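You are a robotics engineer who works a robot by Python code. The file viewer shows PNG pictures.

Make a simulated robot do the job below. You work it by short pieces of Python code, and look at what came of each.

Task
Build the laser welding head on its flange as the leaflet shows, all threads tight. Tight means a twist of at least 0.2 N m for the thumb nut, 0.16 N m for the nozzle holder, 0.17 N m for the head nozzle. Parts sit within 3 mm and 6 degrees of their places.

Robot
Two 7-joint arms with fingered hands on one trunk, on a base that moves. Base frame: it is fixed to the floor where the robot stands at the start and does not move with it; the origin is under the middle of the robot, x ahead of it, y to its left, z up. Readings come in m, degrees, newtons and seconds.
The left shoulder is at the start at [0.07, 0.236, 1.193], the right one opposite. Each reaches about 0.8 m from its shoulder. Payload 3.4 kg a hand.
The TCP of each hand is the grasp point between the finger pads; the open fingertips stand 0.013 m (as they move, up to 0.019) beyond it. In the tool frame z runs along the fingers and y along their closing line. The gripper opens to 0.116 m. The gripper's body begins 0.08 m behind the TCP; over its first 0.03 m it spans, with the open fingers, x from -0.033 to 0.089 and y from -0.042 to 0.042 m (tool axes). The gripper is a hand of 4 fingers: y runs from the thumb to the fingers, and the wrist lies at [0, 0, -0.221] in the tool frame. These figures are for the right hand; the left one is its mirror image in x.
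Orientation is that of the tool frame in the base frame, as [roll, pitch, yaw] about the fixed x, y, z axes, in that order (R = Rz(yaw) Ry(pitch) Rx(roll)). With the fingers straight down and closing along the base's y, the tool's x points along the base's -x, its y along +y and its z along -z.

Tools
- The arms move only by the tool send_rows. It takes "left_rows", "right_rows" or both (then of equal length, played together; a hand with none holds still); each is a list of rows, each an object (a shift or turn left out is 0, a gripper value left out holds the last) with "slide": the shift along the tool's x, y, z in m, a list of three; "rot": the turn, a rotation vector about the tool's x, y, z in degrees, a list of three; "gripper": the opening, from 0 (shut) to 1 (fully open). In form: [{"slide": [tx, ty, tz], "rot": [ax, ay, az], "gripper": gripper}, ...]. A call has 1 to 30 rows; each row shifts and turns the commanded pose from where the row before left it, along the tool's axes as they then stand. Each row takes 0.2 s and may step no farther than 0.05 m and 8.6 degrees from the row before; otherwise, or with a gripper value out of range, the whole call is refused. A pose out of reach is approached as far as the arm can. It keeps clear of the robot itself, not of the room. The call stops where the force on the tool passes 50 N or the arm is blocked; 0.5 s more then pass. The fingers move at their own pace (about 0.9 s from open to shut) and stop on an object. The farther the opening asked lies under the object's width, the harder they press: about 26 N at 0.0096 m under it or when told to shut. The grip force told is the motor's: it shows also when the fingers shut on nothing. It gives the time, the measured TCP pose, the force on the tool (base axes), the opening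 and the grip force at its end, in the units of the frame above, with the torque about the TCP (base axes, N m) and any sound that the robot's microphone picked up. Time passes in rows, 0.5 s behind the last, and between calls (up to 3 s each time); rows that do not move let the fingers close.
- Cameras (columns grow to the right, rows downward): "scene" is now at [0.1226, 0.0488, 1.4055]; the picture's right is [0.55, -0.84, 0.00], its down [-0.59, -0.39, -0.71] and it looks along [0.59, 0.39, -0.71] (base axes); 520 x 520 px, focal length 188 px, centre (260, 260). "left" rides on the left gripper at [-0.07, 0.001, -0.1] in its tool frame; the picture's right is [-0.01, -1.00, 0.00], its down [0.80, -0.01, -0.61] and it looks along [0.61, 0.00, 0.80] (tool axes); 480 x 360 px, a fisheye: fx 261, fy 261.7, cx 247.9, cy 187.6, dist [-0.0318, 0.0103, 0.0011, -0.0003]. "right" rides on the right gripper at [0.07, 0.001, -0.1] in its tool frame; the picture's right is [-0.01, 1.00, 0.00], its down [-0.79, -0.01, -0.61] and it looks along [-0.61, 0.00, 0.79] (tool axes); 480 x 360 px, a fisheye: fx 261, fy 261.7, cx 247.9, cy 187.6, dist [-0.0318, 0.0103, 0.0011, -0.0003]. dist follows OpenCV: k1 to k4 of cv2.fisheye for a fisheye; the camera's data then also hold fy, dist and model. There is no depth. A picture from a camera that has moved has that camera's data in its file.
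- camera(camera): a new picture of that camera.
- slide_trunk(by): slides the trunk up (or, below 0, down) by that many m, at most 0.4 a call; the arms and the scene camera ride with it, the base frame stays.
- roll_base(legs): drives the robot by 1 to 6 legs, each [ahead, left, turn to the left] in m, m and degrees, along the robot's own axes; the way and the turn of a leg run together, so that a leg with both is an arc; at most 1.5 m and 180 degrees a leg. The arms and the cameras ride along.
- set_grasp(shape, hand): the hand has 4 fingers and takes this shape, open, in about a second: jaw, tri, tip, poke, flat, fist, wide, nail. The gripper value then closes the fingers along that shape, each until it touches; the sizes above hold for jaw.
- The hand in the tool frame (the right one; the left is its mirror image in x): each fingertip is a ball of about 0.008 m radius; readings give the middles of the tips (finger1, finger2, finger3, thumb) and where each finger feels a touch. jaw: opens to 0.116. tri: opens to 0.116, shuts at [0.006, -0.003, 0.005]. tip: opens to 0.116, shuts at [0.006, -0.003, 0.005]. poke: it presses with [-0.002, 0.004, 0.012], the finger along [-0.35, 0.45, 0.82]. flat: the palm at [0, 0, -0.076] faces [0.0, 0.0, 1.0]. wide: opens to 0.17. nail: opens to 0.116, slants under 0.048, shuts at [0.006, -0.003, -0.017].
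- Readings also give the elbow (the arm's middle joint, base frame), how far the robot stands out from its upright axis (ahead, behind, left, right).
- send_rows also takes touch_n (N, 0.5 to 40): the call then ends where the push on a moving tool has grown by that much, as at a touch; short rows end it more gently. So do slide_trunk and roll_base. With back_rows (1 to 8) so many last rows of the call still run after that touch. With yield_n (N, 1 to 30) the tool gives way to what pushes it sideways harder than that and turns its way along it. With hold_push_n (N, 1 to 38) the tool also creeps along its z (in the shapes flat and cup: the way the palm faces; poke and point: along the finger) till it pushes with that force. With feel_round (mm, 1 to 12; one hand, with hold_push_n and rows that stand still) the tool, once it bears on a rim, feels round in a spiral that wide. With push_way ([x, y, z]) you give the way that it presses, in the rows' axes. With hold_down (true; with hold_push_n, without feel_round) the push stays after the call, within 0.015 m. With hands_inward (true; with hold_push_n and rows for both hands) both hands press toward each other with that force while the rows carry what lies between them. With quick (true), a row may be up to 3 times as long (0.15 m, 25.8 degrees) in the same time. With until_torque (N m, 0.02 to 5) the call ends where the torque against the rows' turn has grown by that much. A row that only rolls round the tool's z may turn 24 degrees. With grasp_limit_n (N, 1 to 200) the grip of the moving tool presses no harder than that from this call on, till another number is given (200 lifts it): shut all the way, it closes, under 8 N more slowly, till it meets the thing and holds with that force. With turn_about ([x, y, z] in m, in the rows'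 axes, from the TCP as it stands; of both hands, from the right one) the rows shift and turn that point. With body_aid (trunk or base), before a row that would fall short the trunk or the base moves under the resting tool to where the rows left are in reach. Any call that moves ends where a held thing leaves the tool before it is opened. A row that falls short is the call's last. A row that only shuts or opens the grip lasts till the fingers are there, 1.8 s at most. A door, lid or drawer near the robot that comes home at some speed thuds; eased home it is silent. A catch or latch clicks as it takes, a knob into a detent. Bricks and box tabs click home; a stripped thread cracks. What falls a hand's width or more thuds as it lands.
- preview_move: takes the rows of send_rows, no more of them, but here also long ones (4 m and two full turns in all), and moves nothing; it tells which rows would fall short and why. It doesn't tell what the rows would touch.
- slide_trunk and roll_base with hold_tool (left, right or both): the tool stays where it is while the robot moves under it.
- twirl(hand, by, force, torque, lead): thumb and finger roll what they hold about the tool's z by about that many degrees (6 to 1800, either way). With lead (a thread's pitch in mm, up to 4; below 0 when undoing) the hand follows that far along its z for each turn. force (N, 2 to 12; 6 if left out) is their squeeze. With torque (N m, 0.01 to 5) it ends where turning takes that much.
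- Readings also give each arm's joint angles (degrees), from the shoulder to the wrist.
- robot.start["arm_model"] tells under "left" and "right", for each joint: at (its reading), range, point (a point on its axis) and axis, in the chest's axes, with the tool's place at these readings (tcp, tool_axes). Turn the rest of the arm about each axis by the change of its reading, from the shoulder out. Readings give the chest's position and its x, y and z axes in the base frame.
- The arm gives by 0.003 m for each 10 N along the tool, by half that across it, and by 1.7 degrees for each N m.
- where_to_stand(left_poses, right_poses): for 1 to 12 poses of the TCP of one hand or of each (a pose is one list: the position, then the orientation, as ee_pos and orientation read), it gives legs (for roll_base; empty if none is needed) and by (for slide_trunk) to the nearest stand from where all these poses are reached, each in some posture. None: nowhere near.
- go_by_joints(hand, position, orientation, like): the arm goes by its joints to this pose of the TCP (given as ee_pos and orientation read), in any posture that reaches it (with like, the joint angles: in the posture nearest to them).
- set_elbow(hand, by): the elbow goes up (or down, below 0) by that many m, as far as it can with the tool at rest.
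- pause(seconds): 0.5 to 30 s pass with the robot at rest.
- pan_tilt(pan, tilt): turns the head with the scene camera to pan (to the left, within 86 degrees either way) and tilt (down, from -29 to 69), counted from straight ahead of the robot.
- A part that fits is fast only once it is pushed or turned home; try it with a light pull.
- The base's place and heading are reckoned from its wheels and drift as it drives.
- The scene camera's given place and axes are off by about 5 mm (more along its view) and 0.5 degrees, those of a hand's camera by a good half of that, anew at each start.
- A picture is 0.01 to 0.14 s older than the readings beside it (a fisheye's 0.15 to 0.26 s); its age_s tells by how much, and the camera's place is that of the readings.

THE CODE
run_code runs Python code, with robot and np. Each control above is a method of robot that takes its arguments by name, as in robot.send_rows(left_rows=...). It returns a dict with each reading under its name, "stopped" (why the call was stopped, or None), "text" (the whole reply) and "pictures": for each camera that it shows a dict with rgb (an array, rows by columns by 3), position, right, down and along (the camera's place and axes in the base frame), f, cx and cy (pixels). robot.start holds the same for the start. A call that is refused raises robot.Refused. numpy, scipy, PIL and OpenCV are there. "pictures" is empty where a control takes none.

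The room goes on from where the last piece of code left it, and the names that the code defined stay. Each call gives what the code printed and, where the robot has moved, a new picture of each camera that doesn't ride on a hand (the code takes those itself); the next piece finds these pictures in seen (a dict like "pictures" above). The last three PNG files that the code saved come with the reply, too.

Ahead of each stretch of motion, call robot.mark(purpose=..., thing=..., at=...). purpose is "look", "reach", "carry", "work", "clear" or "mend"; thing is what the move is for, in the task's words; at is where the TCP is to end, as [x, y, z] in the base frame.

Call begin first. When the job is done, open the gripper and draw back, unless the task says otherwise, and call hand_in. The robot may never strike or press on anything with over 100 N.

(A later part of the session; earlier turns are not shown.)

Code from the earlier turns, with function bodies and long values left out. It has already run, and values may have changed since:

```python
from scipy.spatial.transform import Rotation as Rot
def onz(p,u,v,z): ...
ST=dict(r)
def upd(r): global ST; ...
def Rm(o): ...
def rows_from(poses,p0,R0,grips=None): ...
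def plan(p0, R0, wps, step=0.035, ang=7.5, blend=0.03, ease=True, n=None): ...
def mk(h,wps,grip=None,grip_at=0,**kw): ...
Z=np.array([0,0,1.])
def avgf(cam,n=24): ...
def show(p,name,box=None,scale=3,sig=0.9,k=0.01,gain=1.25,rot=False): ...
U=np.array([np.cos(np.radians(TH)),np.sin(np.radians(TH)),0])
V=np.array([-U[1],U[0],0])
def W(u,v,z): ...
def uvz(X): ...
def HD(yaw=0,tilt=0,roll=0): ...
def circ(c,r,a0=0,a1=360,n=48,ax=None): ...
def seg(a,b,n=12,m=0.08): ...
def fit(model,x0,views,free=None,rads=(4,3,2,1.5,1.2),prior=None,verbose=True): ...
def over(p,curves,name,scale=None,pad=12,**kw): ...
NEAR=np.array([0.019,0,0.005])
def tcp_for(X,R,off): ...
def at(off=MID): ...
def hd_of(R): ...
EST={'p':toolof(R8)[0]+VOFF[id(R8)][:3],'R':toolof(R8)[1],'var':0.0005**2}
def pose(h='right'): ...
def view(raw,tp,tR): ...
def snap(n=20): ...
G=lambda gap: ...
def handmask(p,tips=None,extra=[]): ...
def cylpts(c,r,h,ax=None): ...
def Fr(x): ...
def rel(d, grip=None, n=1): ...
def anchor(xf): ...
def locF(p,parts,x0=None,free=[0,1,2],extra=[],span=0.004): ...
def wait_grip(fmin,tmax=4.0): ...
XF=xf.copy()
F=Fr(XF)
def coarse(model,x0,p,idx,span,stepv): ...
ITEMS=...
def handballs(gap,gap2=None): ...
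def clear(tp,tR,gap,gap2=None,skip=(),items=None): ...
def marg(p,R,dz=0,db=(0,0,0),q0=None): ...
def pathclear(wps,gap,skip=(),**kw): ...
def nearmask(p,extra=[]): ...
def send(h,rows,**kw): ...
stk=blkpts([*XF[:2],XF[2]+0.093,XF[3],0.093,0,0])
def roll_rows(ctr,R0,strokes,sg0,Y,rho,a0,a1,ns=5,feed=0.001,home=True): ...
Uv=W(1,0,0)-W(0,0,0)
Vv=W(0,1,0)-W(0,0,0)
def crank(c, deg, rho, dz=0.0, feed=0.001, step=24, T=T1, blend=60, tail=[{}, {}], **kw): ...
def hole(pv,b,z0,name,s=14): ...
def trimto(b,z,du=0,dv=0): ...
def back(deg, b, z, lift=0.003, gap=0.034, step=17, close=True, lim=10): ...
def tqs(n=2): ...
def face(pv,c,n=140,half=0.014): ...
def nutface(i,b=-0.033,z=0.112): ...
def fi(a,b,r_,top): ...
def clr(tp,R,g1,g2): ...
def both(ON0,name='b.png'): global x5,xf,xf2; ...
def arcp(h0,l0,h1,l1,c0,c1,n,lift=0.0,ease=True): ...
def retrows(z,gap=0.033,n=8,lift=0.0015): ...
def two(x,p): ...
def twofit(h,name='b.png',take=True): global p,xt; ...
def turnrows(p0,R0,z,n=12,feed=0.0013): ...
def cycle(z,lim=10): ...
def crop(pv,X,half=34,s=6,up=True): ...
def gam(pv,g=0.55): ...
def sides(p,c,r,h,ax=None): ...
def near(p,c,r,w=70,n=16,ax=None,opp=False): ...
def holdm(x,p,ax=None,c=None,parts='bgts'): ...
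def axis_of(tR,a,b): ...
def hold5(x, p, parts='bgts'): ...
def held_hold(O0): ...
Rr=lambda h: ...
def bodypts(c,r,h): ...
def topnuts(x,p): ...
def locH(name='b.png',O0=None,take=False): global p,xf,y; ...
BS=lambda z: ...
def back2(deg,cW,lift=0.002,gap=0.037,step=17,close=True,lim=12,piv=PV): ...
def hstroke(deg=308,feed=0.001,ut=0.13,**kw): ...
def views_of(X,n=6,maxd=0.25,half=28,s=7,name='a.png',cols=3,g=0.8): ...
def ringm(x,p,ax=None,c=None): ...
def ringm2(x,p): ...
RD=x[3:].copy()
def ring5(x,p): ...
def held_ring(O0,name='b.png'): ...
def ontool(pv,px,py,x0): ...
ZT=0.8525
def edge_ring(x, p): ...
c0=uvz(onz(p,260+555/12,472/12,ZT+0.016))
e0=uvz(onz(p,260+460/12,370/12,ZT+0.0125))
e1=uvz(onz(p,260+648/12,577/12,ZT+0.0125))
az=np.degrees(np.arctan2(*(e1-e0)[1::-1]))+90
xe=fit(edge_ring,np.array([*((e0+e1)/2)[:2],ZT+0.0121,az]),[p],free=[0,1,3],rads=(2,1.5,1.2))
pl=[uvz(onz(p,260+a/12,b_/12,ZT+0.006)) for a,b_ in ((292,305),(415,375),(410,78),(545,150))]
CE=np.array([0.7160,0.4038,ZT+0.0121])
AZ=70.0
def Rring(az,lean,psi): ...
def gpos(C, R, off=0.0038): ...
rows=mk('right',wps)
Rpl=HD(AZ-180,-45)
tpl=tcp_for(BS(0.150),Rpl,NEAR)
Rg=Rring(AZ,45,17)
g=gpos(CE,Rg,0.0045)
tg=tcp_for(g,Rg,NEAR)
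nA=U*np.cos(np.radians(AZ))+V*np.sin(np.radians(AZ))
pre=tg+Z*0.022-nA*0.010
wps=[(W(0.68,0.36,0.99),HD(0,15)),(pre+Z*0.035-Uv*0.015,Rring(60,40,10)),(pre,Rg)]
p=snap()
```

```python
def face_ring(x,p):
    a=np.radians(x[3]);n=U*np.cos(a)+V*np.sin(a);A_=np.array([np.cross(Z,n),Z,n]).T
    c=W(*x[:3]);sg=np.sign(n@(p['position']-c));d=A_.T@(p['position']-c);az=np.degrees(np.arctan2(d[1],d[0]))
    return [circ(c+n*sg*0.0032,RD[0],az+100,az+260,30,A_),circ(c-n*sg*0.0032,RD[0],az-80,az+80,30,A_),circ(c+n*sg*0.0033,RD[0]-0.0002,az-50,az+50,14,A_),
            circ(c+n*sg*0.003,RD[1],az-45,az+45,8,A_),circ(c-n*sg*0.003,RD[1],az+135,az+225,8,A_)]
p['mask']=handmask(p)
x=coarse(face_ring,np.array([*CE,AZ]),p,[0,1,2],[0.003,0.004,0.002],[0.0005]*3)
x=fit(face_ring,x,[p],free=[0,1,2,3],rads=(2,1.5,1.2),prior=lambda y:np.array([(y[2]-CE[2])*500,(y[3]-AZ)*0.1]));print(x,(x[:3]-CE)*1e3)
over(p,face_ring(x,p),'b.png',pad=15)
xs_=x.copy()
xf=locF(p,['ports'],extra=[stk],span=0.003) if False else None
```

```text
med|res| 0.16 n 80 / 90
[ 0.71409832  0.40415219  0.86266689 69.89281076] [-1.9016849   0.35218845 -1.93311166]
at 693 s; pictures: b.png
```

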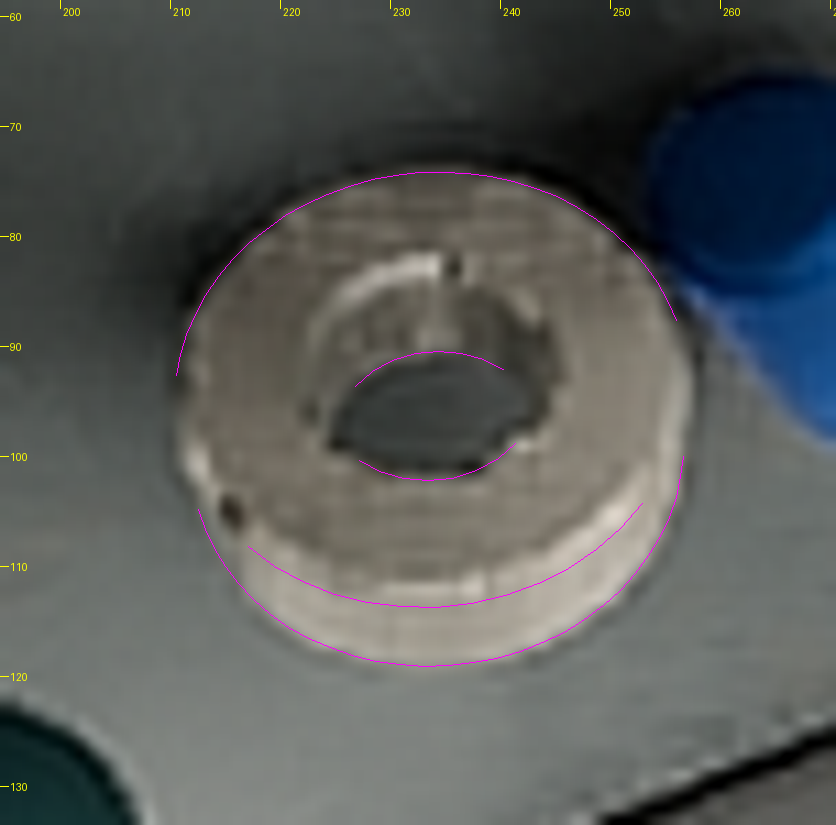

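```python
pA=view(p['raw'],*pose());pA['mask']=handmask(pA)
C1=xs_[:3].copy();g=gpos(C1,EST['R'],0.0045);p0,R0=pose();tg=tcp_for(g+Z*0.005,R0,NEAR);d=tg-p0
pcmd=p0+d
r=send('right',rel(d*np.array([1,1,0.6]))+rel(Z*d[2]*0.4)+[{},{}],touch_n=4)
p=snap();pB=view(p['raw'],pcmd,R0);pB['mask']=nearmask(pB)
x=fit(face_ring,xs_,[pB],free=[0,1,2],rads=(3,2,1.5,1.2));print('B only',x,(x[:3]-C1)*1e3)
x=fit(face_ring,x,[pA,pB],free=[0,1,2,3],rads=(2,1.5,1.2),prior=lambda y:np.array([(y[3]-AZ)*0.1]));print('both',x,(x[:3]-C1)*1e3)
over(pB,face_ring(x,pB),'b.png',pad=40);show(p,'a.png',scale=2)
```

```text
t=694.5 stop=None F=[0.3, 0.2, -0.6] T=[0.02, 0.01, 0.01] gap=0.0315 gf=0.0 J=[19.8, 70.8, -57.6, 83.6, 136.7, -19.1, -146.4] elb=[0.58 0.05 1.23]
   n 4 tcp [0.7232 0.411  0.888 ] inn [-0.6 -0.9 -0.5] hd [53.83 42.24 16.98] tips [[19.3, 23.7, 4.1], [-19.7, 24.1, 4.7], [-18.9, -23.9, 4.8], [18.8, -24.3, 4.8]]
   left_mean force : [-0.25, -0.3, -0.02]
   right_mean force : [0.77, 0.23, -0.09]
  med|res| 0.16 n 80 / 90
B only [ 0.71442031  0.40362331  0.86172077 69.89281076] [ 0.32199747 -0.52887666 -0.94611467]
  med|res| 0.22 n 120 / 180
both [ 0.71452155  0.40386999  0.86162119 70.17971622] [ 0.42323887 -0.28220226 -1.04569377]
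at 695 s; pictures: scene, b.png, a.png
```

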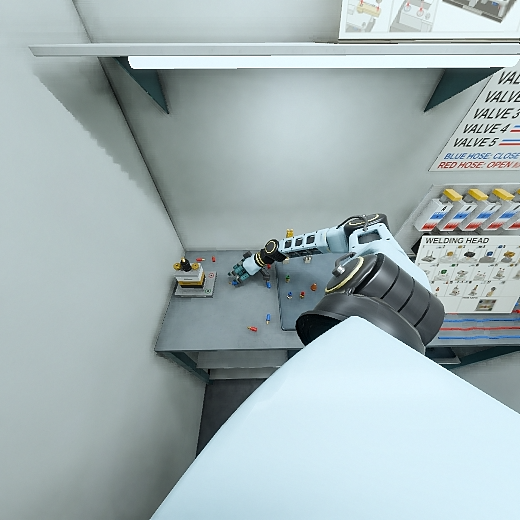

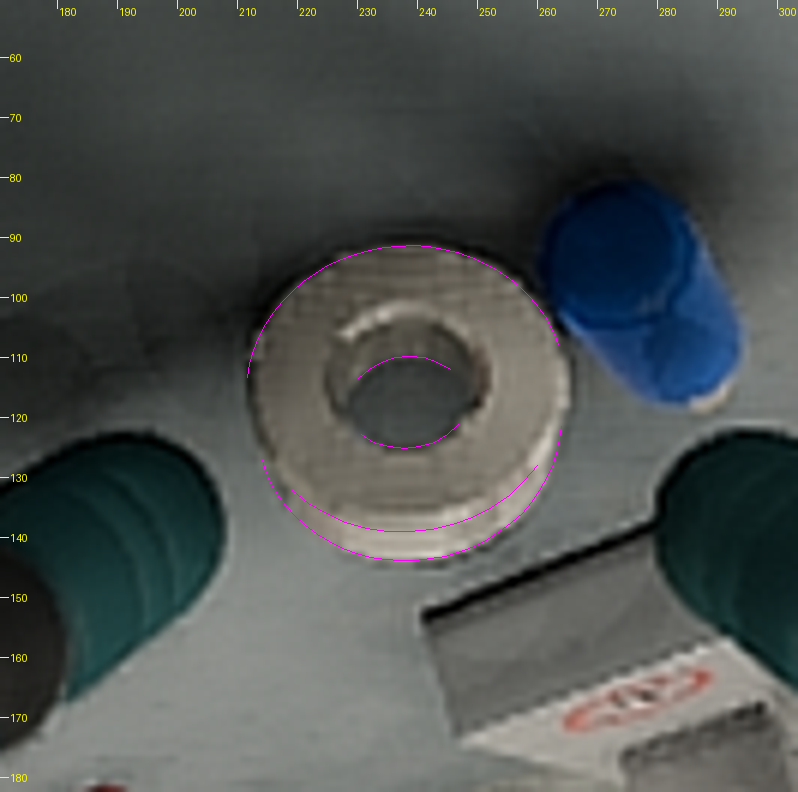

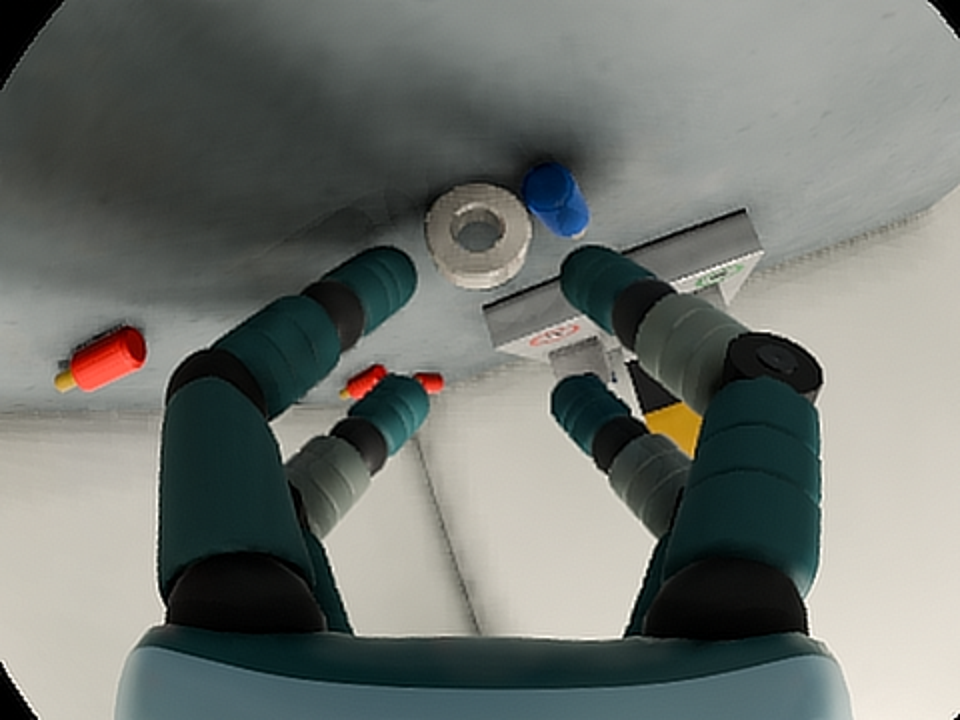

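```python
EST['p']=pcmd.copy();C1=np.array([0.7144,0.4037,0.8617])
p0,R0=pose();g=gpos(C1,R0,0.0053);tg=tcp_for(g,R0,NEAR);d=tg-p0;print(uvz(d)*1e3)
r=send('right',rel(d,n=3)+[{}],touch_n=3)
if not r['stopped']:
    r=send('right',[{'gripper':0.0},{},{},{}],grasp_limit_n=3)
p=snap();show(p,'a.png',box=(170,70,330,190),scale=6)
```

```text
[ 0.52996526 -0.52774525 -5.20825606]
t=695.5 stop=None F=[-0.3, 0.8, 0.8] T=[-0.01, -0.02, -0.01] gap=0.0315 gf=0.0 J=[16.0, 68.9, -52.5, 82.3, 133.0, -20.4, -144.9] elb=[0.57 0.05 1.22]
   n 4 tcp [0.7239 0.411  0.8829] inn [-0.2  0.6 -0. ] hd [53.83 42.23 17.  ] tips [[19.3, 23.7, 4.1], [-19.7, 24.1, 4.7], [-18.9, -23.9, 4.8], [18.8, -24.3, 4.8]]
   right_touch : [None, None, None, [0.023, -0.0256, 0.0145]]
t=697.6 stop=None F=[0.0, -0.4, 1.2] T=[-0.01, 0.01, 0.01] gap=0.0094 gf=2.7 J=[15.9, 69.0, -52.5, 82.5, 132.9, -20.2, -144.8] elb=[0.57 0.05 1.22]
   n 4 tcp [0.7239 0.411  0.8829] inn [-1.  -0.3 -0.8] hd [53.83 42.23 17.  ] tips [[19.2, 19.1, 4.9], [-19.1, 5.9, 5.0], [-18.7, -6.5, 5.0], [18.3, -15.0, 5.1]]
   left_mean force : [0.13, 0.07, -0.1]
   right_mean force : [0.06, -0.11, 0.28]
   right_touch : [[0.0199, 0.0131, 0.0059], None, None, [0.0204, -0.0092, 0.0055]]
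at 698 s; pictures: scene, a.png
```

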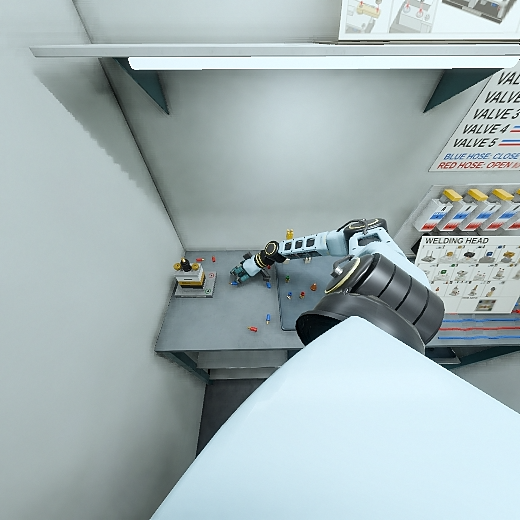

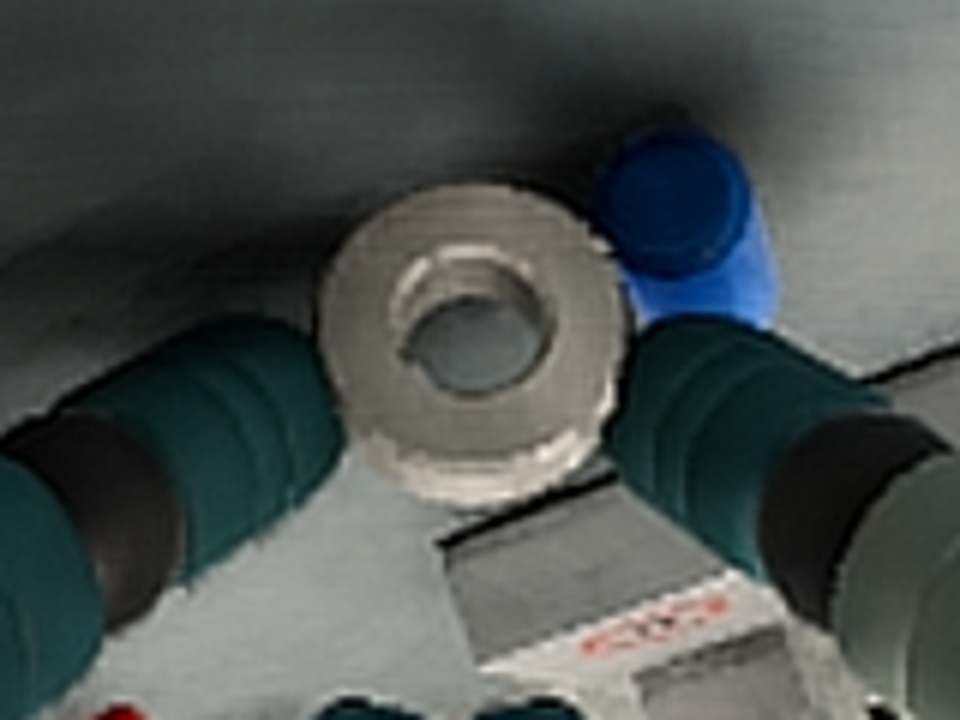

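```python
tA=U*np.cos(np.radians(AZ-90))+V*np.sin(np.radians(AZ-90))
robot.mark(purpose='mend',thing='ceramic ring',at=(EST['p']+tA*0.026).tolist())
r=send('right',rel(tA*0.003+Z*0.0008)+rel(tA*0.020,n=4)+rel(tA*0.003-Z*0.0008)+[{}])
p=snap();p['mask']=nearmask(p);show(p,'a.png',box=(170,70,330,190),scale=6)
x0=np.array([*(uvz(EST['p']+EST['R']@(NEAR+np.array([0,0.002,0])))-[0,0,0.005]),AZ])
x=coarse(face_ring,x0,p,[0,1,2],[0.003,0.003,0.002],[0.0005]*3)
x=fit(face_ring,x,[p],free=[0,1,2,3],rads=(2,1.5,1.2),prior=lambda y:np.array([(y[2]-C1[2])*500,(y[3]-AZ)*0.1]));print(x,(x[:3]-C1)*1e3,(EST['R'].T@(W(*x[:3])-EST['p'])*1e3).round(1))
over(p,face_ring(x,p),'b.png',pad=15)
```

```text
t=699.3 stop=None F=[0.2, -0.3, 1.4] T=[-0.03, -0.01, -0.01] gap=0.0061 gf=3.0 J=[15.7, 67.1, -49.1, 76.2, 134.6, -25.8, -148.6] elb=[0.57 0.06 1.22]
   n 7 tcp [0.748  0.4018 0.8829] inn [-1.  -1.3 -0.4] hd [53.8  42.22 17.03] tips [[18.7, 19.2, 4.9], [-19.1, 5.9, 5.0], [-18.7, -6.5, 5.0], [17.8, -13.8, 4.6]]
   right_touch : [[0.0195, 0.0138, 0.0054], None, None, [0.02, -0.0074, 0.0058]]
  med|res| 0.15 n 66 / 90
[ 0.73581507  0.39629751  0.86182633 69.13859776] [21.41507265 -7.40249038  0.12632808] [22.8  3.   9.7]
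at 699 s; pictures: scene, a.png, b.png
```

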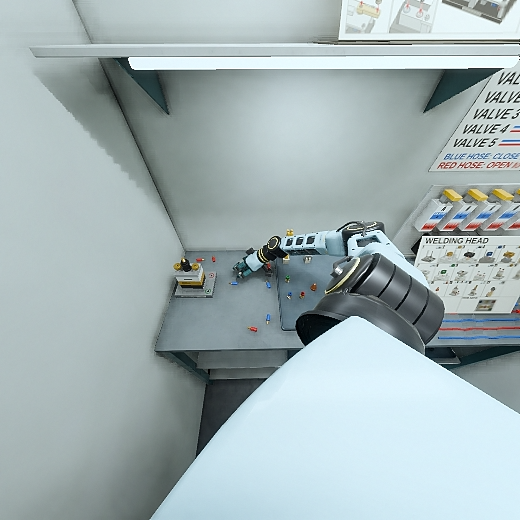

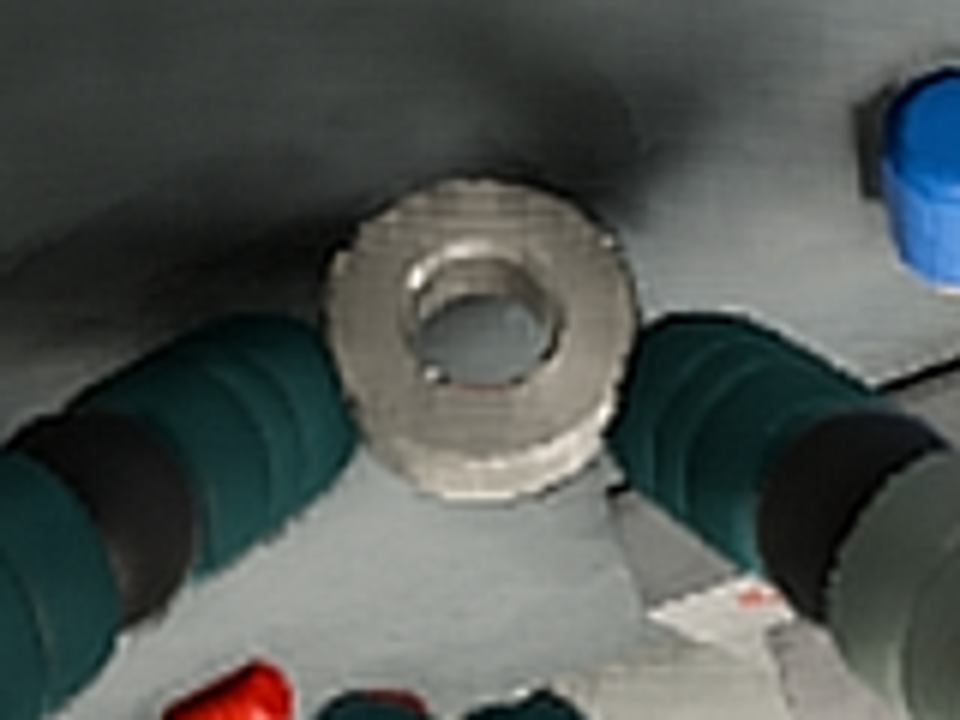

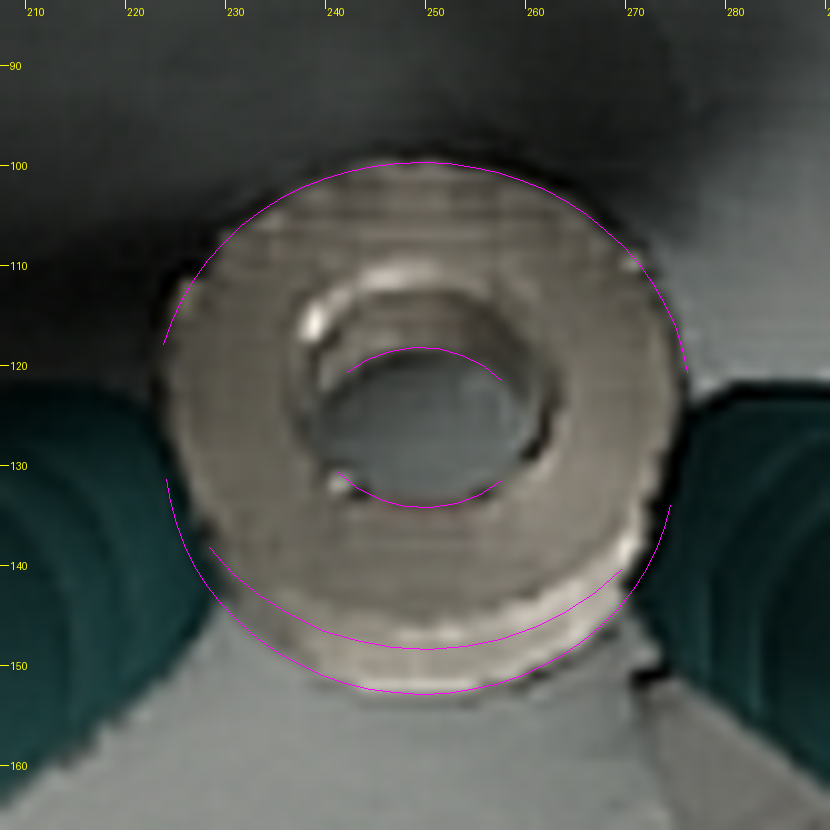

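```python
C2=x[:3].copy();az=x[3]
p0,R0=pose();Rn=Rring(az,45,3);tg=tcp_for(W(*C2)+Z*0.0002,Rn,np.array([0.019,0.0005,0.0045]))
n0=p0+R0@NEAR;n1=tg+Rn@NEAR
ps=[]
for f in (0.3,0.6,0.85,1.0):
    Rk=Rring(az,45,17-14*f);ps.append((n0*(1-f)+n1*f-Rk@NEAR,Rk))
rows=[{'gripper':G(0.0295),'slide':(R0.T@Z*0.001).tolist()},{}]+rows_from(ps,p0+Z*0.001,R0,[None]*4)+[{},{}]
r=send('right',rows,touch_n=4)
p=snap();p['mask']=nearmask(p)
x=fit(face_ring,np.r_[C2,az],[p],free=[0,1,2,3],rads=(3,2,1.5,1.2),prior=lambda y:np.array([(y[2]-C1[2])*500,(y[3]-az)*0.1]));print(x,(x[:3]-C2)*1e3,(EST['R'].T@(W(*x[:3])-EST['p'])*1e3).round(1))
over(p,face_ring(x,p),'b.png',pad=45)
```

```text
t=701.2 stop=None F=[-0.9, 0.1, 0.1] T=[0.04, -0.02, -0.06] gap=0.0292 gf=0.1 J=[31.0, 72.6, -74.4, 87.2, 108.4, -4.0, -123.5] elb=[0.59 0.06 1.24]
   n 8 tcp [0.7407 0.4053 0.8786] inn [-0.3 -0.4  0. ] hd [65.76 45.24  3.33] tips [[19.2, 22.7, 3.4], [-18.1, 23.4, 5.0], [-19.0, -23.0, 4.9], [18.3, -23.3, 5.6]]
   left_mean force : [-0.1, -0.3, 0.3]
   right_mean force : [0.24, -0.43, 0.37]
   right_touch : [None, None, None, [0.0225, -0.0246, 0.014]]
  med|res| 0.19 n 73 / 90
[ 0.7357185   0.39677611  0.86193846 68.24113889] [-0.09657051  0.47859925  0.11212966] [18.7  0.6  4.8]
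at 701 s; pictures: scene, b.png
```

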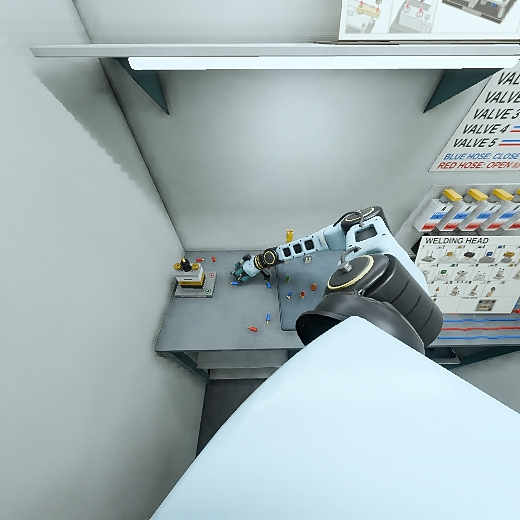

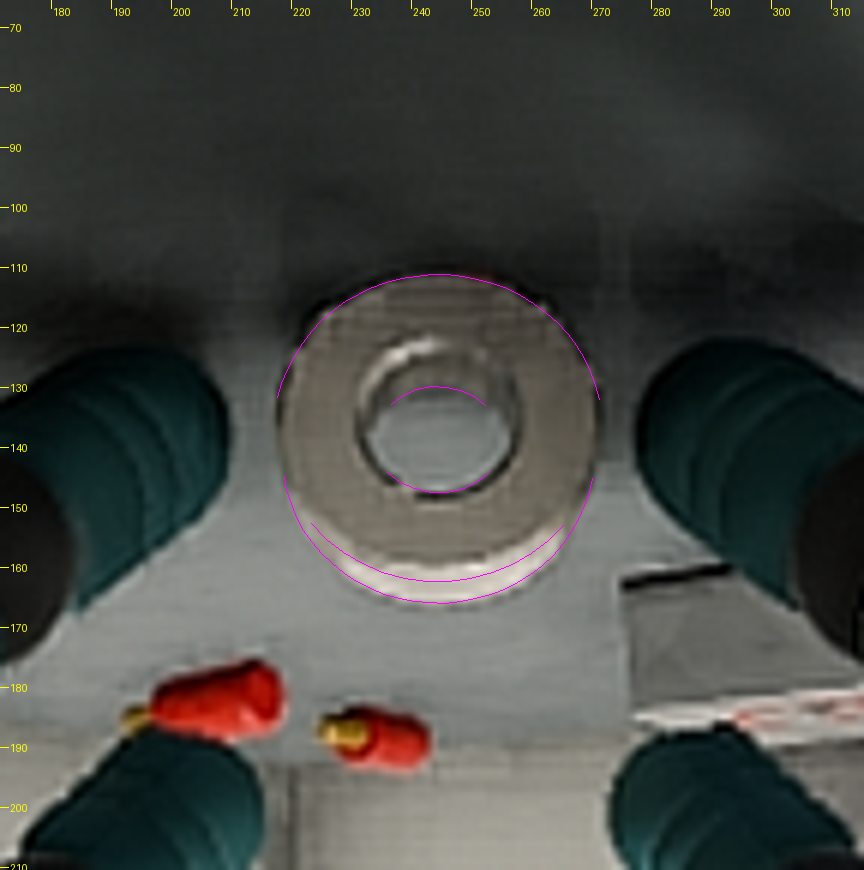

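```python
az=x[3];nA=U*np.cos(np.radians(az))+V*np.sin(np.radians(az))
r=send('right',[{'gripper':0.0},{},{},{}],grasp_limit_n=8)
wait_grip(7,2)
tp,tR=pose();nT=tR.T@nA
def ring6(x,p):
    # centre in the tool frame, axis turned by x[3] (about tool y) and x[4] (about the in-plane up)
    n_=Rot.from_euler('y',x[3],degrees=True).apply(nT);up=np.cross(n_,[0,1,0]);up/=np.linalg.norm(up);n_=Rot.from_rotvec(up*np.radians(x[4])).apply(n_)
    n=p['tR']@n_;e=p['tR']@up;A_=np.array([np.cross(e,n),e,n]).T;c=p['tp']+p['tR']@x[:3]
    sg=np.sign(n@(p['position']-c));d=A_.T@(p['position']-c);az=np.degrees(np.arctan2(d[1],d[0]))
    return [circ(c+n*sg*0.0032,RD[0],az+125,az+235,24,A_),circ(c-n*sg*0.0032,RD[0],az-55,az+55,24,A_),
            circ(c+n*sg*0.003,RD[1],az-45,az+45,8,A_),circ(c-n*sg*0.003,RD[1],az+135,az+225,8,A_)]
def held6(y0,name='b.png'):
    p.pop('mask',None);y=coarse(ring6,y0,p,[0,1,2],[0.0015]*3,[0.0005]*3)
    y=fit(ring6,y,[p],free=[0,1,2,3,4],rads=(2,1.5,1.2),prior=lambda y:np.array([(y[2]-y0[2])*400,y[3]*0.1,y[4]*0.2]));print('ring',(y[:3]*1e3).round(2),y[3:].round(1));over(p,ring6(y,p),name,pad=25);return y
robot.mark(purpose='carry',thing='ceramic ring',at=(EST['p']+Z*0.02).tolist())
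r=send('right',rel(Z*0.005)+rel(Z*0.015,n=2)+[{},{}])
p=snap();y6=held6(np.array([0.0187,0.0006,0.0045,0,0]));show(p,'a.png',scale=2)
```

```text
t=703.1 stop=None F=[0.6, 0.1, -0.3] T=[0.04, 0.0, -0.02] gap=0.0101 gf=7.8 J=[31.0, 72.5, -74.3, 87.1, 108.5, -4.0, -123.6] elb=[0.59 0.06 1.24]
   n 4 tcp [0.7407 0.4053 0.8786] inn [-0.3 -0.4 -0.2] hd [65.76 45.24  3.33] tips [[19.5, 20.4, 4.9], [-18.3, 5.8, 4.4], [-18.8, -6.3, 4.8], [18.2, -15.5, 5.0]]
   left_mean force : [-0.17, 0.17, -0.08]
   right_mean force : [-0.04, -0.14, 0.05]
   right_touch : [[0.0181, 0.0126, 0.0041], None, None, [0.0188, -0.0106, 0.0052]]
  grip 7.8 gap 0.0101 t 0.0 tips [[19.5, 20.4, 4.9], [-18.3, 5.8, 4.4], [-18.8, -6.3, 4.8], [18.2, -15.5, 5.0]] touch [[0.0181, 0.0126, 0.0041], None, None, [0.0188, -0.0106, 0.0052]] F [0.6, 0.1, -0.3]
t=704.5 stop=None F=[-0.3, -0.3, 0.1] T=[-0.02, 0.01, -0.02] gap=0.0105 gf=8.0 J=[46.9, 76.0, -91.5, 91.1, 101.0, -1.8, -111.7] elb=[0.6  0.06 1.26]
   n 5 tcp [0.7408 0.4053 0.8986] inn [ 0.5 -0.1 -0.1] hd [66.09 45.42  3.03] tips [[18.1, 17.8, 4.5], [-18.3, 5.8, 4.4], [-18.8, -6.3, 4.8], [18.3, -15.8, 4.1]]
   left_mean force : [-0.27, -0.18, 0.15]
   right_mean force : [-0.52, 0.2, 0.0]
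   right_touch : [[0.0186, 0.0141, 0.0045], None, None, [0.0191, -0.0105, 0.0042]]
  med|res| 0.16 n 55 / 64
ring [19.31  1.46  2.9 ] [-0.7  0.2]
at 705 s; pictures: scene, b.png, a.png
```

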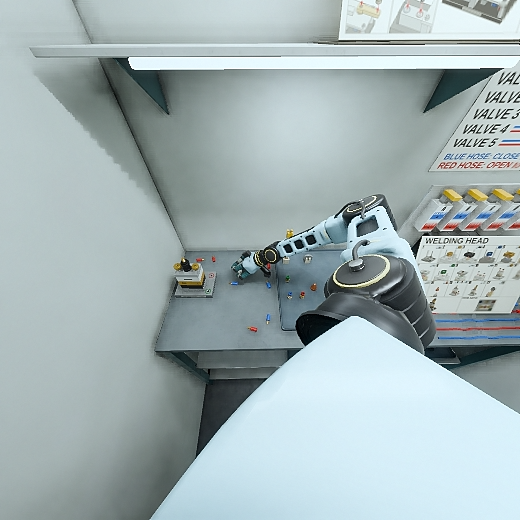

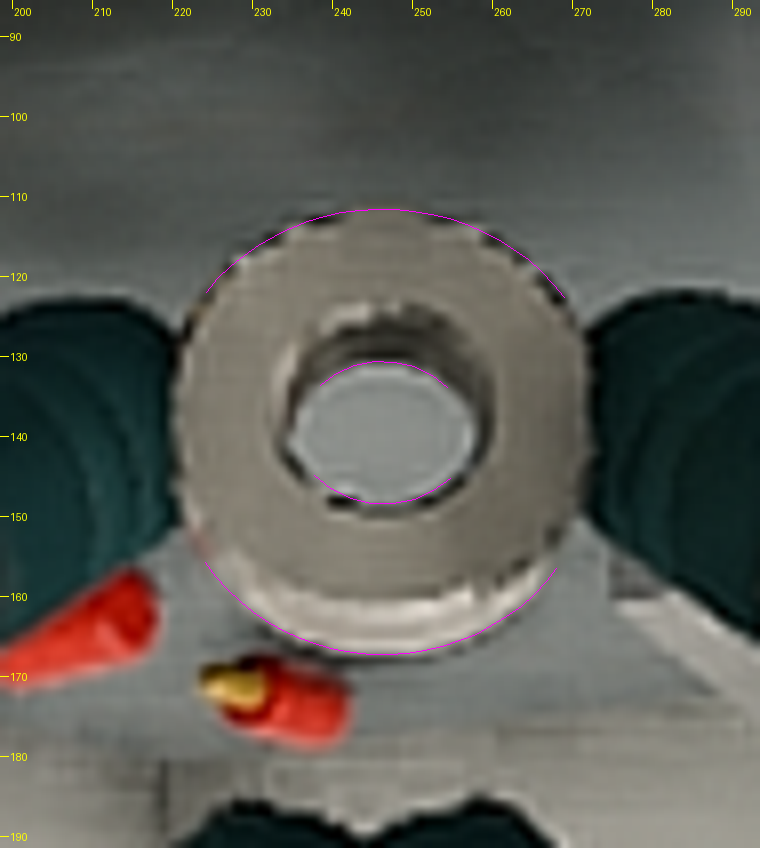

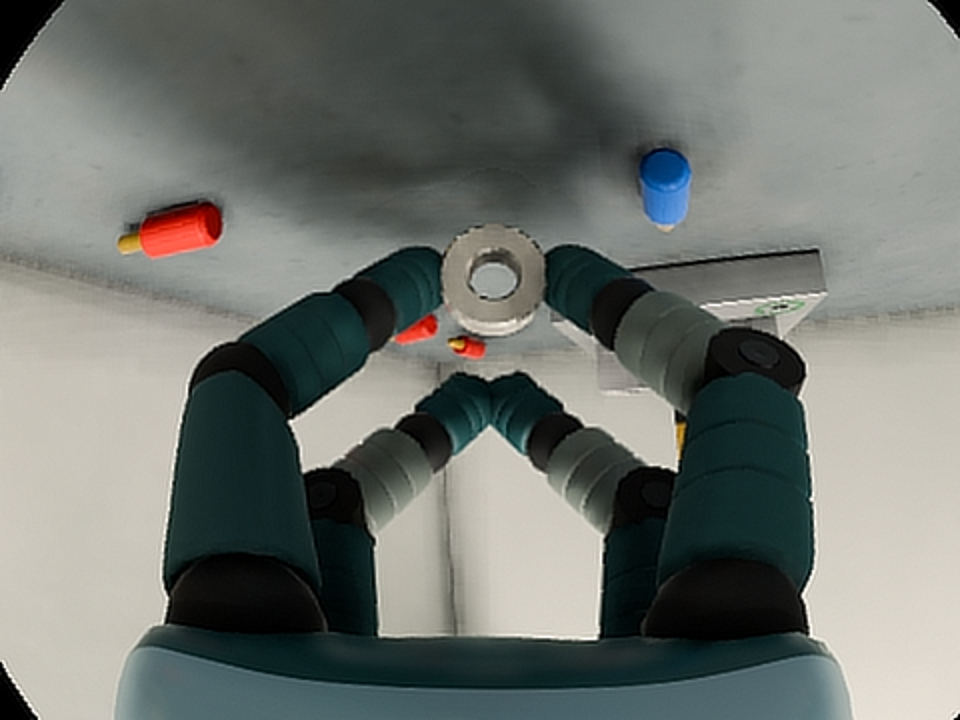

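```python
for k in ('plug','plug2','table'): ITEMS.pop(k,None)
OG=np.array([0.0191,0.0014,0.0037])
p0,R0=pose()
def level(hd):
    R=HD(hd,-45);a=R@nT;ax_=np.cross(a,-Z);return Rot.from_rotvec(ax_/np.linalg.norm(ax_)*np.arcsin(np.linalg.norm(ax_))).as_matrix()@R
Rl=level(-135);print(hd_of(Rl),uvz(Rl@nT))
rz=lambda a:Rot.from_euler('z',a,degrees=True).as_matrix()
hov=tcp_for(BS(0.1535+0.0036+0.008),Rl,OG)
wps=[(p0+Z*0.04-Uv*0.01,R0@rz(15)),(W(0.70,0.44,1.02),Rl@rz(-100)),(hov+Z*0.02-Vv*0.045,Rl@rz(-25)),(hov,Rl)]
ps=plan(p0,R0,wps,ang=8.0);print(pathclear(wps,0.024,ang=8.0),len(ps))
print([clear(a,b,0.024,0.0)[0] for a,b in ps[-6:]],clear(hov-Z*0.014,Rl,0.03,0.03))
rows=mk('right',wps,ang=8.0);o=robot.preview_move(right_rows=rows[:30])['text'];print(len(rows),o[:200])
```

```text
(np.float64(-134.12964917034486), np.float64(-44.70286580150873), np.float64(0.8770765026013577)) [ 1.16332465e-17  6.88538577e-17 -1.00000000e+00]
('holderS', np.float64(9.4)) 27
[('holderS', np.float64(35.1)), ('holderS', np.float64(29.6)), ('holderS', np.float64(19.3)), ('holderS', np.float64(11.6)), ('holderS', np.float64(10.1)), ('holderS', np.float64(6.6))] [('nutR', np.float64(3.7)), ('holderS', np.float64(8.5))]
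27 every row is in reach
right fingertips at the last pose, as now bent (base frame): [[0.496, 0.736, 1.054], [0.474, 0.718, 1.027], [0.463, 0.724, 1.027], [0.466, 0.751, 1.053]]
at 705 s; pictures: scene
```

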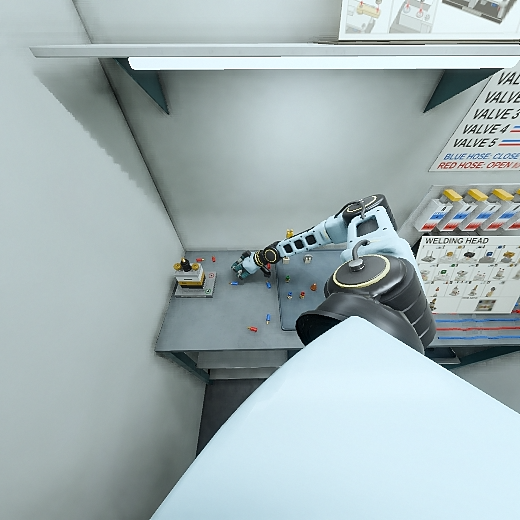

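```python
robot.mark(purpose='carry',thing='ceramic ring',at=hov.tolist())
r=send('right',rows+[{},{}])
p=snap();show(p,'a.png',scale=2.5);y6=held6(y6*np.array([1,1,0,0,0])+np.array([0,0,0.0037,0,0]))
```

```text
t=710.8 stop=None F=[-0.2, 0.4, 0.2] T=[0.0, 0.02, 0.02] gap=0.0106 gf=8.0 J=[20.7, 32.7, -29.6, 112.0, 10.2, -77.5, 131.4] elb=[0.52 0.17 1.11]
   n 29 tcp [0.6609 0.5657 1.0448] inn [-0.1  1.1 -1.4] hd [-134.03  -44.65    0.95] tips [[18.1, 17.8, 4.5], [-18.3, 5.8, 4.4], [-18.8, -6.3, 4.8], [18.3, -15.8, 4.1]]
   left_mean force : [-0.1, -0.26, -0.01]
   right_mean force : [0.13, 0.1, -0.27]
   right_touch : [[0.0178, 0.0131, 0.0034], None, None, [0.0191, -0.0107, 0.0045]]
  med|res| 0.13 n 59 / 64
ring [19.49  1.59  2.78] [-0.7 -0.1]
at 711 s; pictures: scene, a.png, b.png
```

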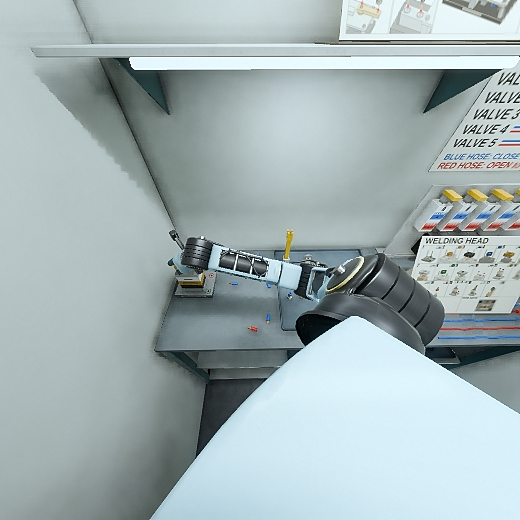

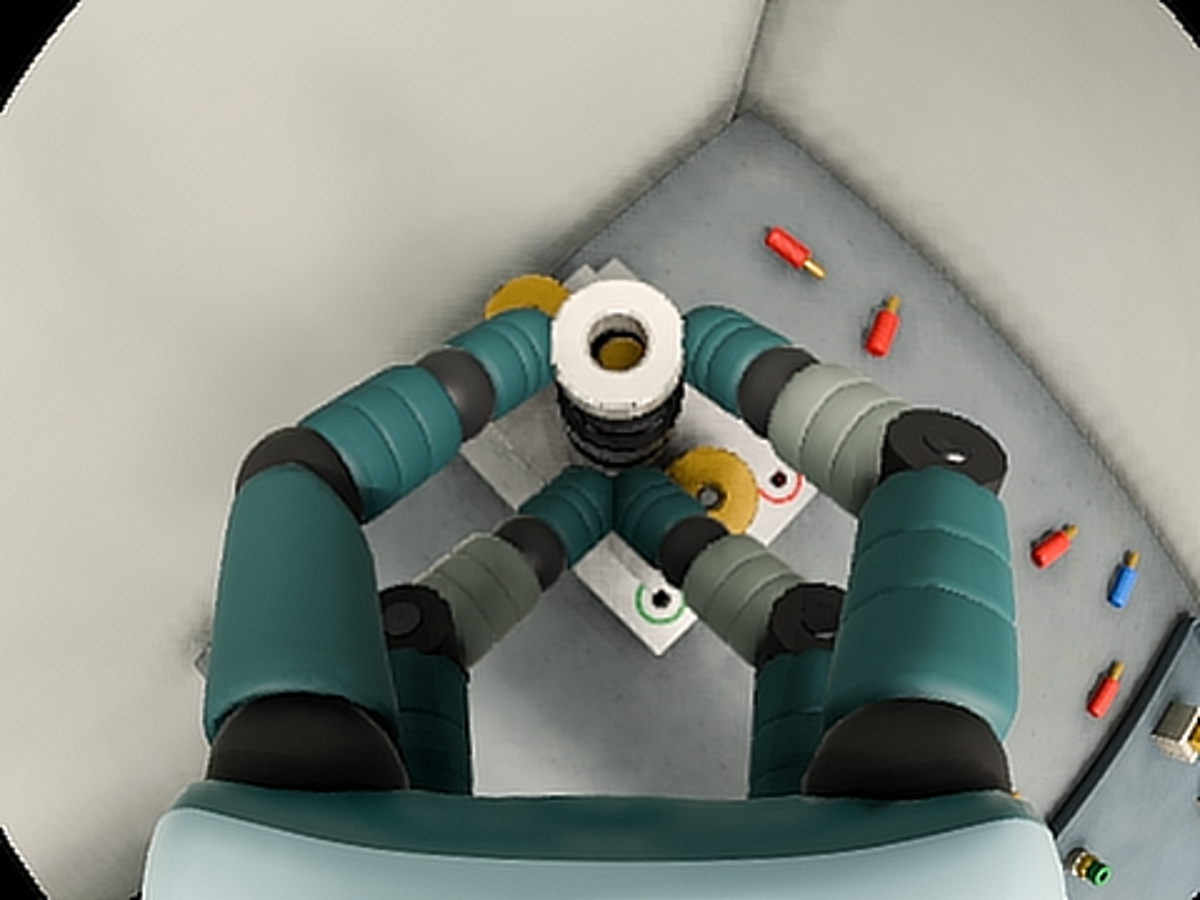

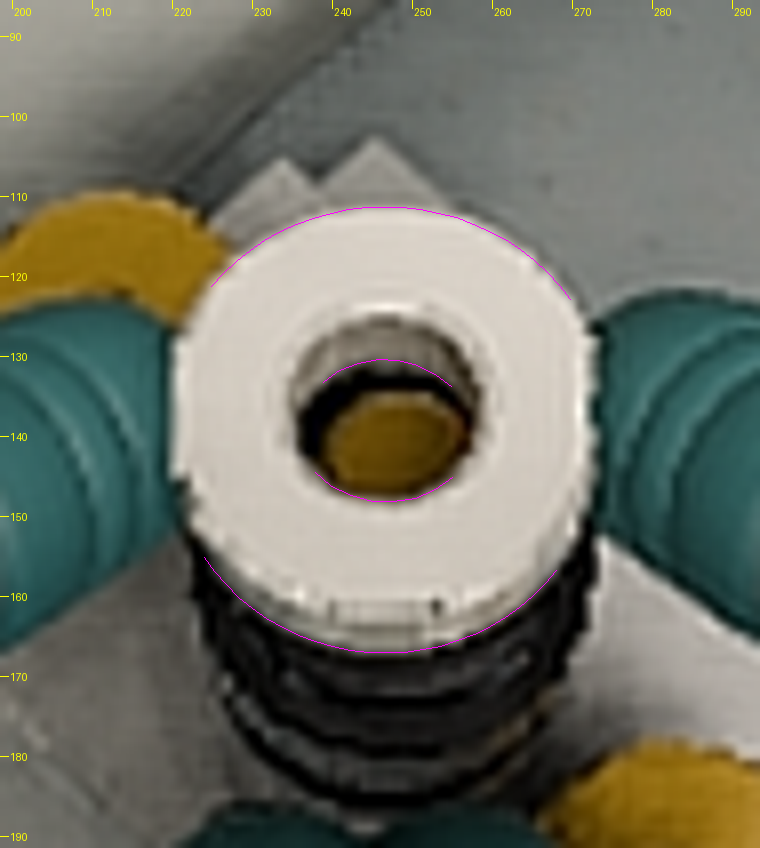

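```python
OG=y6[:3].copy();tp,tR=pose();cg=tp+tR@OG
hm=lambda x,q:near(q,W(x[0],x[1],x[2]+0.0932+0.0597),0.0046,60,12,opp=True)+near(q,W(x[0],x[1],x[2]+0.0932+0.0003),0.014,40,12)
xf=locF(p,['plate','ports'],extra=[stk,cylpts(cg+Z*0.004,0.0135,0.008),cylpts(BS(0.137),0.0155,0.045),cylpts(F(0,-0.033,0.112),0.0135,0.018),cylpts(F(0,0.033,0.112),0.0135,0.018)],span=0.003);print('flange',(xf-XF)*1e3)
p.pop('mask',None);b0=uvz(Fr(xf)(-0.0003,-0.0005,0))
xs=fit(hm,b0,[p],free=[0,1],rads=(2,1.5,1.2));print('stud-flangefit',(xs-b0)*1e3)
print('ring rel stud',(uvz(cg)-xs)*1e3,'by flange',(uvz(cg)-b0)*1e3)
st=uvz(onz(p,248.6,144,b0[2]+0.153));print('by eye',(uvz(cg)-st)*1e3)
over(p,hm(xs,p)+[circ(W(xs[0],xs[1],xs[2]+0.153),0.0047)],'b.png',pad=15)
```

```text
med|res| 0.07 n 31 / 168
flange [0.70418991 0.69322757 1.12433414 0.        ]
  med|res| 0.1 n 23 / 24
stud-flangefit [ 0.91219304 -0.16620314  0.        ]
ring rel stud [ -1.80224696  -0.44774484 164.33183493] by flange [ -0.89005392  -0.61394798 164.33183493]
by eye [-1.51084212 -0.01475404 11.33183493]
at 711 s; pictures: b.png
```

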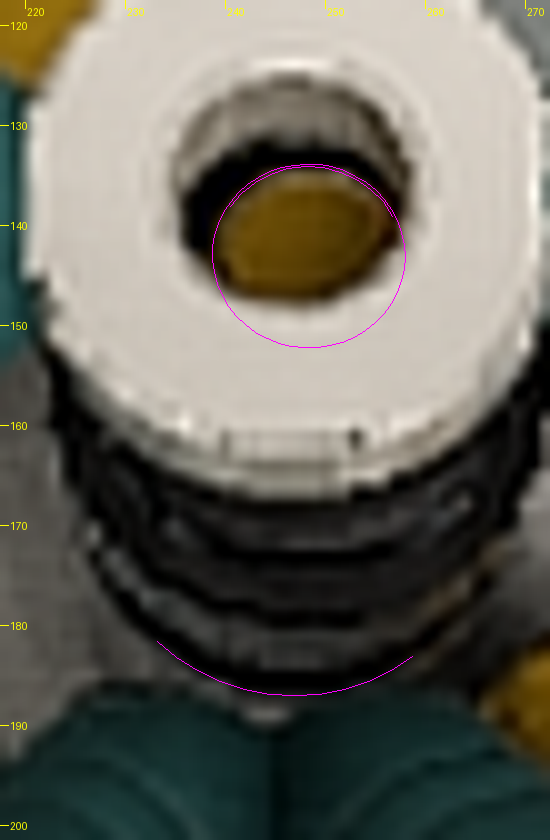

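```python
anchor(xf)
d=W(0.0016,0.00025,-0.004)-W(0,0,0)
r=send('right',rel(d)+[{}]+rel(-Z*0.0095,n=6)+[{}],touch_n=2.0)
print((at(OG)-uvz(BS(0)))*1e3)
p=snap();y6=held6(y6)
```

```text
anchor shift mm [-0.7  -0.69 -1.12]
t=712.9 stop=None F=[0.5, -0.8, -1.3] T=[-0.01, -0.03, 0.0] gap=0.0106 gf=7.7 J=[20.0, 33.3, -30.6, 110.7, 9.8, -75.1, 132.3] elb=[0.52 0.16 1.12]
   n 9 tcp [0.6618 0.5653 1.0302] inn [0.3 0.3 0.8] hd [-133.94  -44.62    1.  ] tips [[18.1, 17.8, 4.5], [-18.3, 5.8, 4.4], [-18.8, -6.3, 4.8], [18.3, -15.8, 4.1]]
   right_touch : [[0.0177, 0.0127, 0.0044], None, None, [0.0187, -0.0098, 0.0045]]
[  0.72003125  -0.32566766 150.8793828 ]
  med|res| 0.14 n 62 / 64
ring [19.46  1.56  2.85] [0.3 0.4]
at 713 s; pictures: scene, b.png
```

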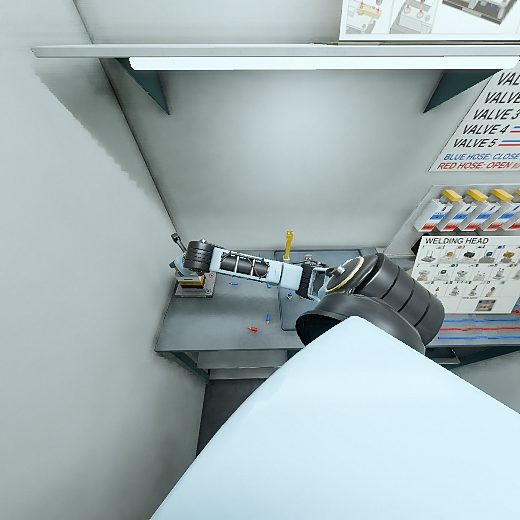

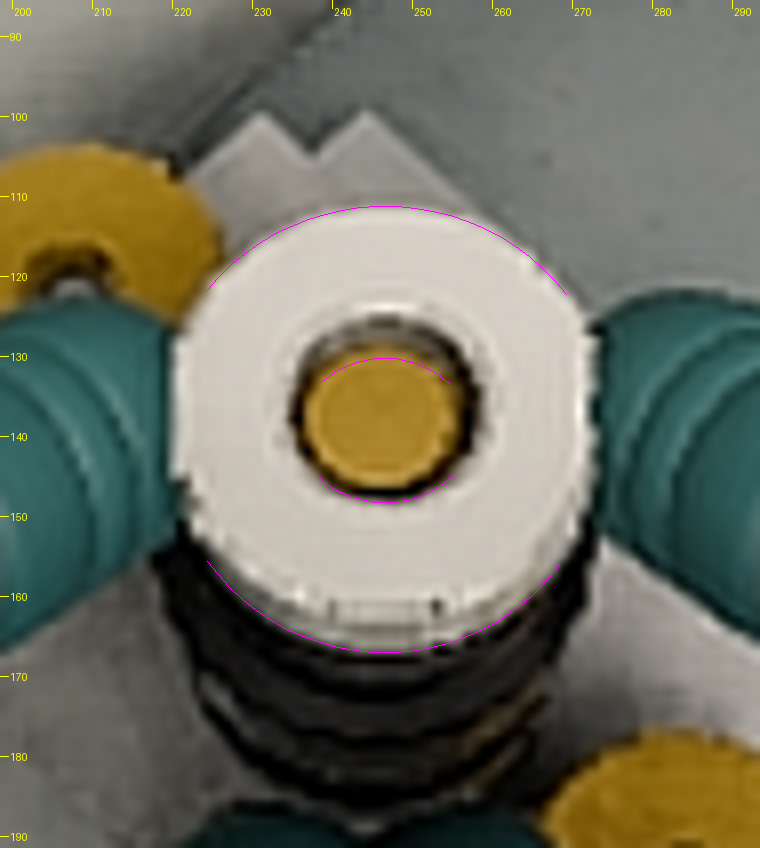

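```python
robot.mark(purpose='clear',thing='ceramic ring',at=(EST['p']+Z*0.015).tolist())
r=send('right',[{'gripper':G(0.030)},{}]+rel(Z*0.015-(Uv+Vv)*0.003,n=2)+[{}])
p=snap();show(p,'a.png',box=(170,80,330,220),scale=6)
ps_=avgf('scene',2);show(ps_,'c.png',box=(160,230,260,310),scale=9,gain=1)
p['mask']=nearmask(p)
xf=locF(p,['plate','ports'],extra=[stk,cylpts(BS(0.155),0.0155,0.065),cylpts(F(0,-0.033,0.112),0.0135,0.018),cylpts(F(0,0.033,0.112),0.0135,0.018)],span=0.003);print('flange',(xf-XF)*1e3)
p['mask']=nearmask(p);b0=uvz(Fr(xf)(-0.0003,-0.0005,0))
rm=lambda x,q:near(q,W(*x[:3])-Z*0.0004,RD[0],70,24,opp=True)+near(q,W(*x[:3])-Z*0.0068,RD[0],60,20)
xx=coarse(rm,b0+np.array([0,0,0.145]),p,[0,1,2],[0.002,0.002,0.006],[0.0005]*3);xx=fit(rm,xx,[p],rads=(2,1.5,1.2));print('ring top',(xx-b0)*1e3);over(p,rm(xx,p),'b.png',pad=20)
```

```text
t=714.8 stop=None F=[0.4, 0.2, -0.2] T=[0.01, 0.01, -0.01] gap=0.0309 gf=0.1 J=[20.3, 33.7, -29.7, 113.1, 10.7, -77.7, 132.0] elb=[0.53 0.16 1.12]
   n 5 tcp [0.6588 0.5623 1.0452] inn [-0.1  0.2 -0.3] hd [-133.87  -44.61    1.06] tips [[18.4, 22.4, 4.5], [-18.8, 23.2, 4.0], [-19.0, -23.0, 4.0], [17.4, -22.8, 3.9]]
  med|res| 0.1 n 43 / 168
flange [-0.8514027   0.09840746  1.96592221  0.        ]
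  med|res| 0.12 n 44 / 44
ring top [ 9.28102388e-01 -1.00747021e-01  1.45513425e+02]
at 715 s; pictures: scene, a.png, c.png, b.png
```

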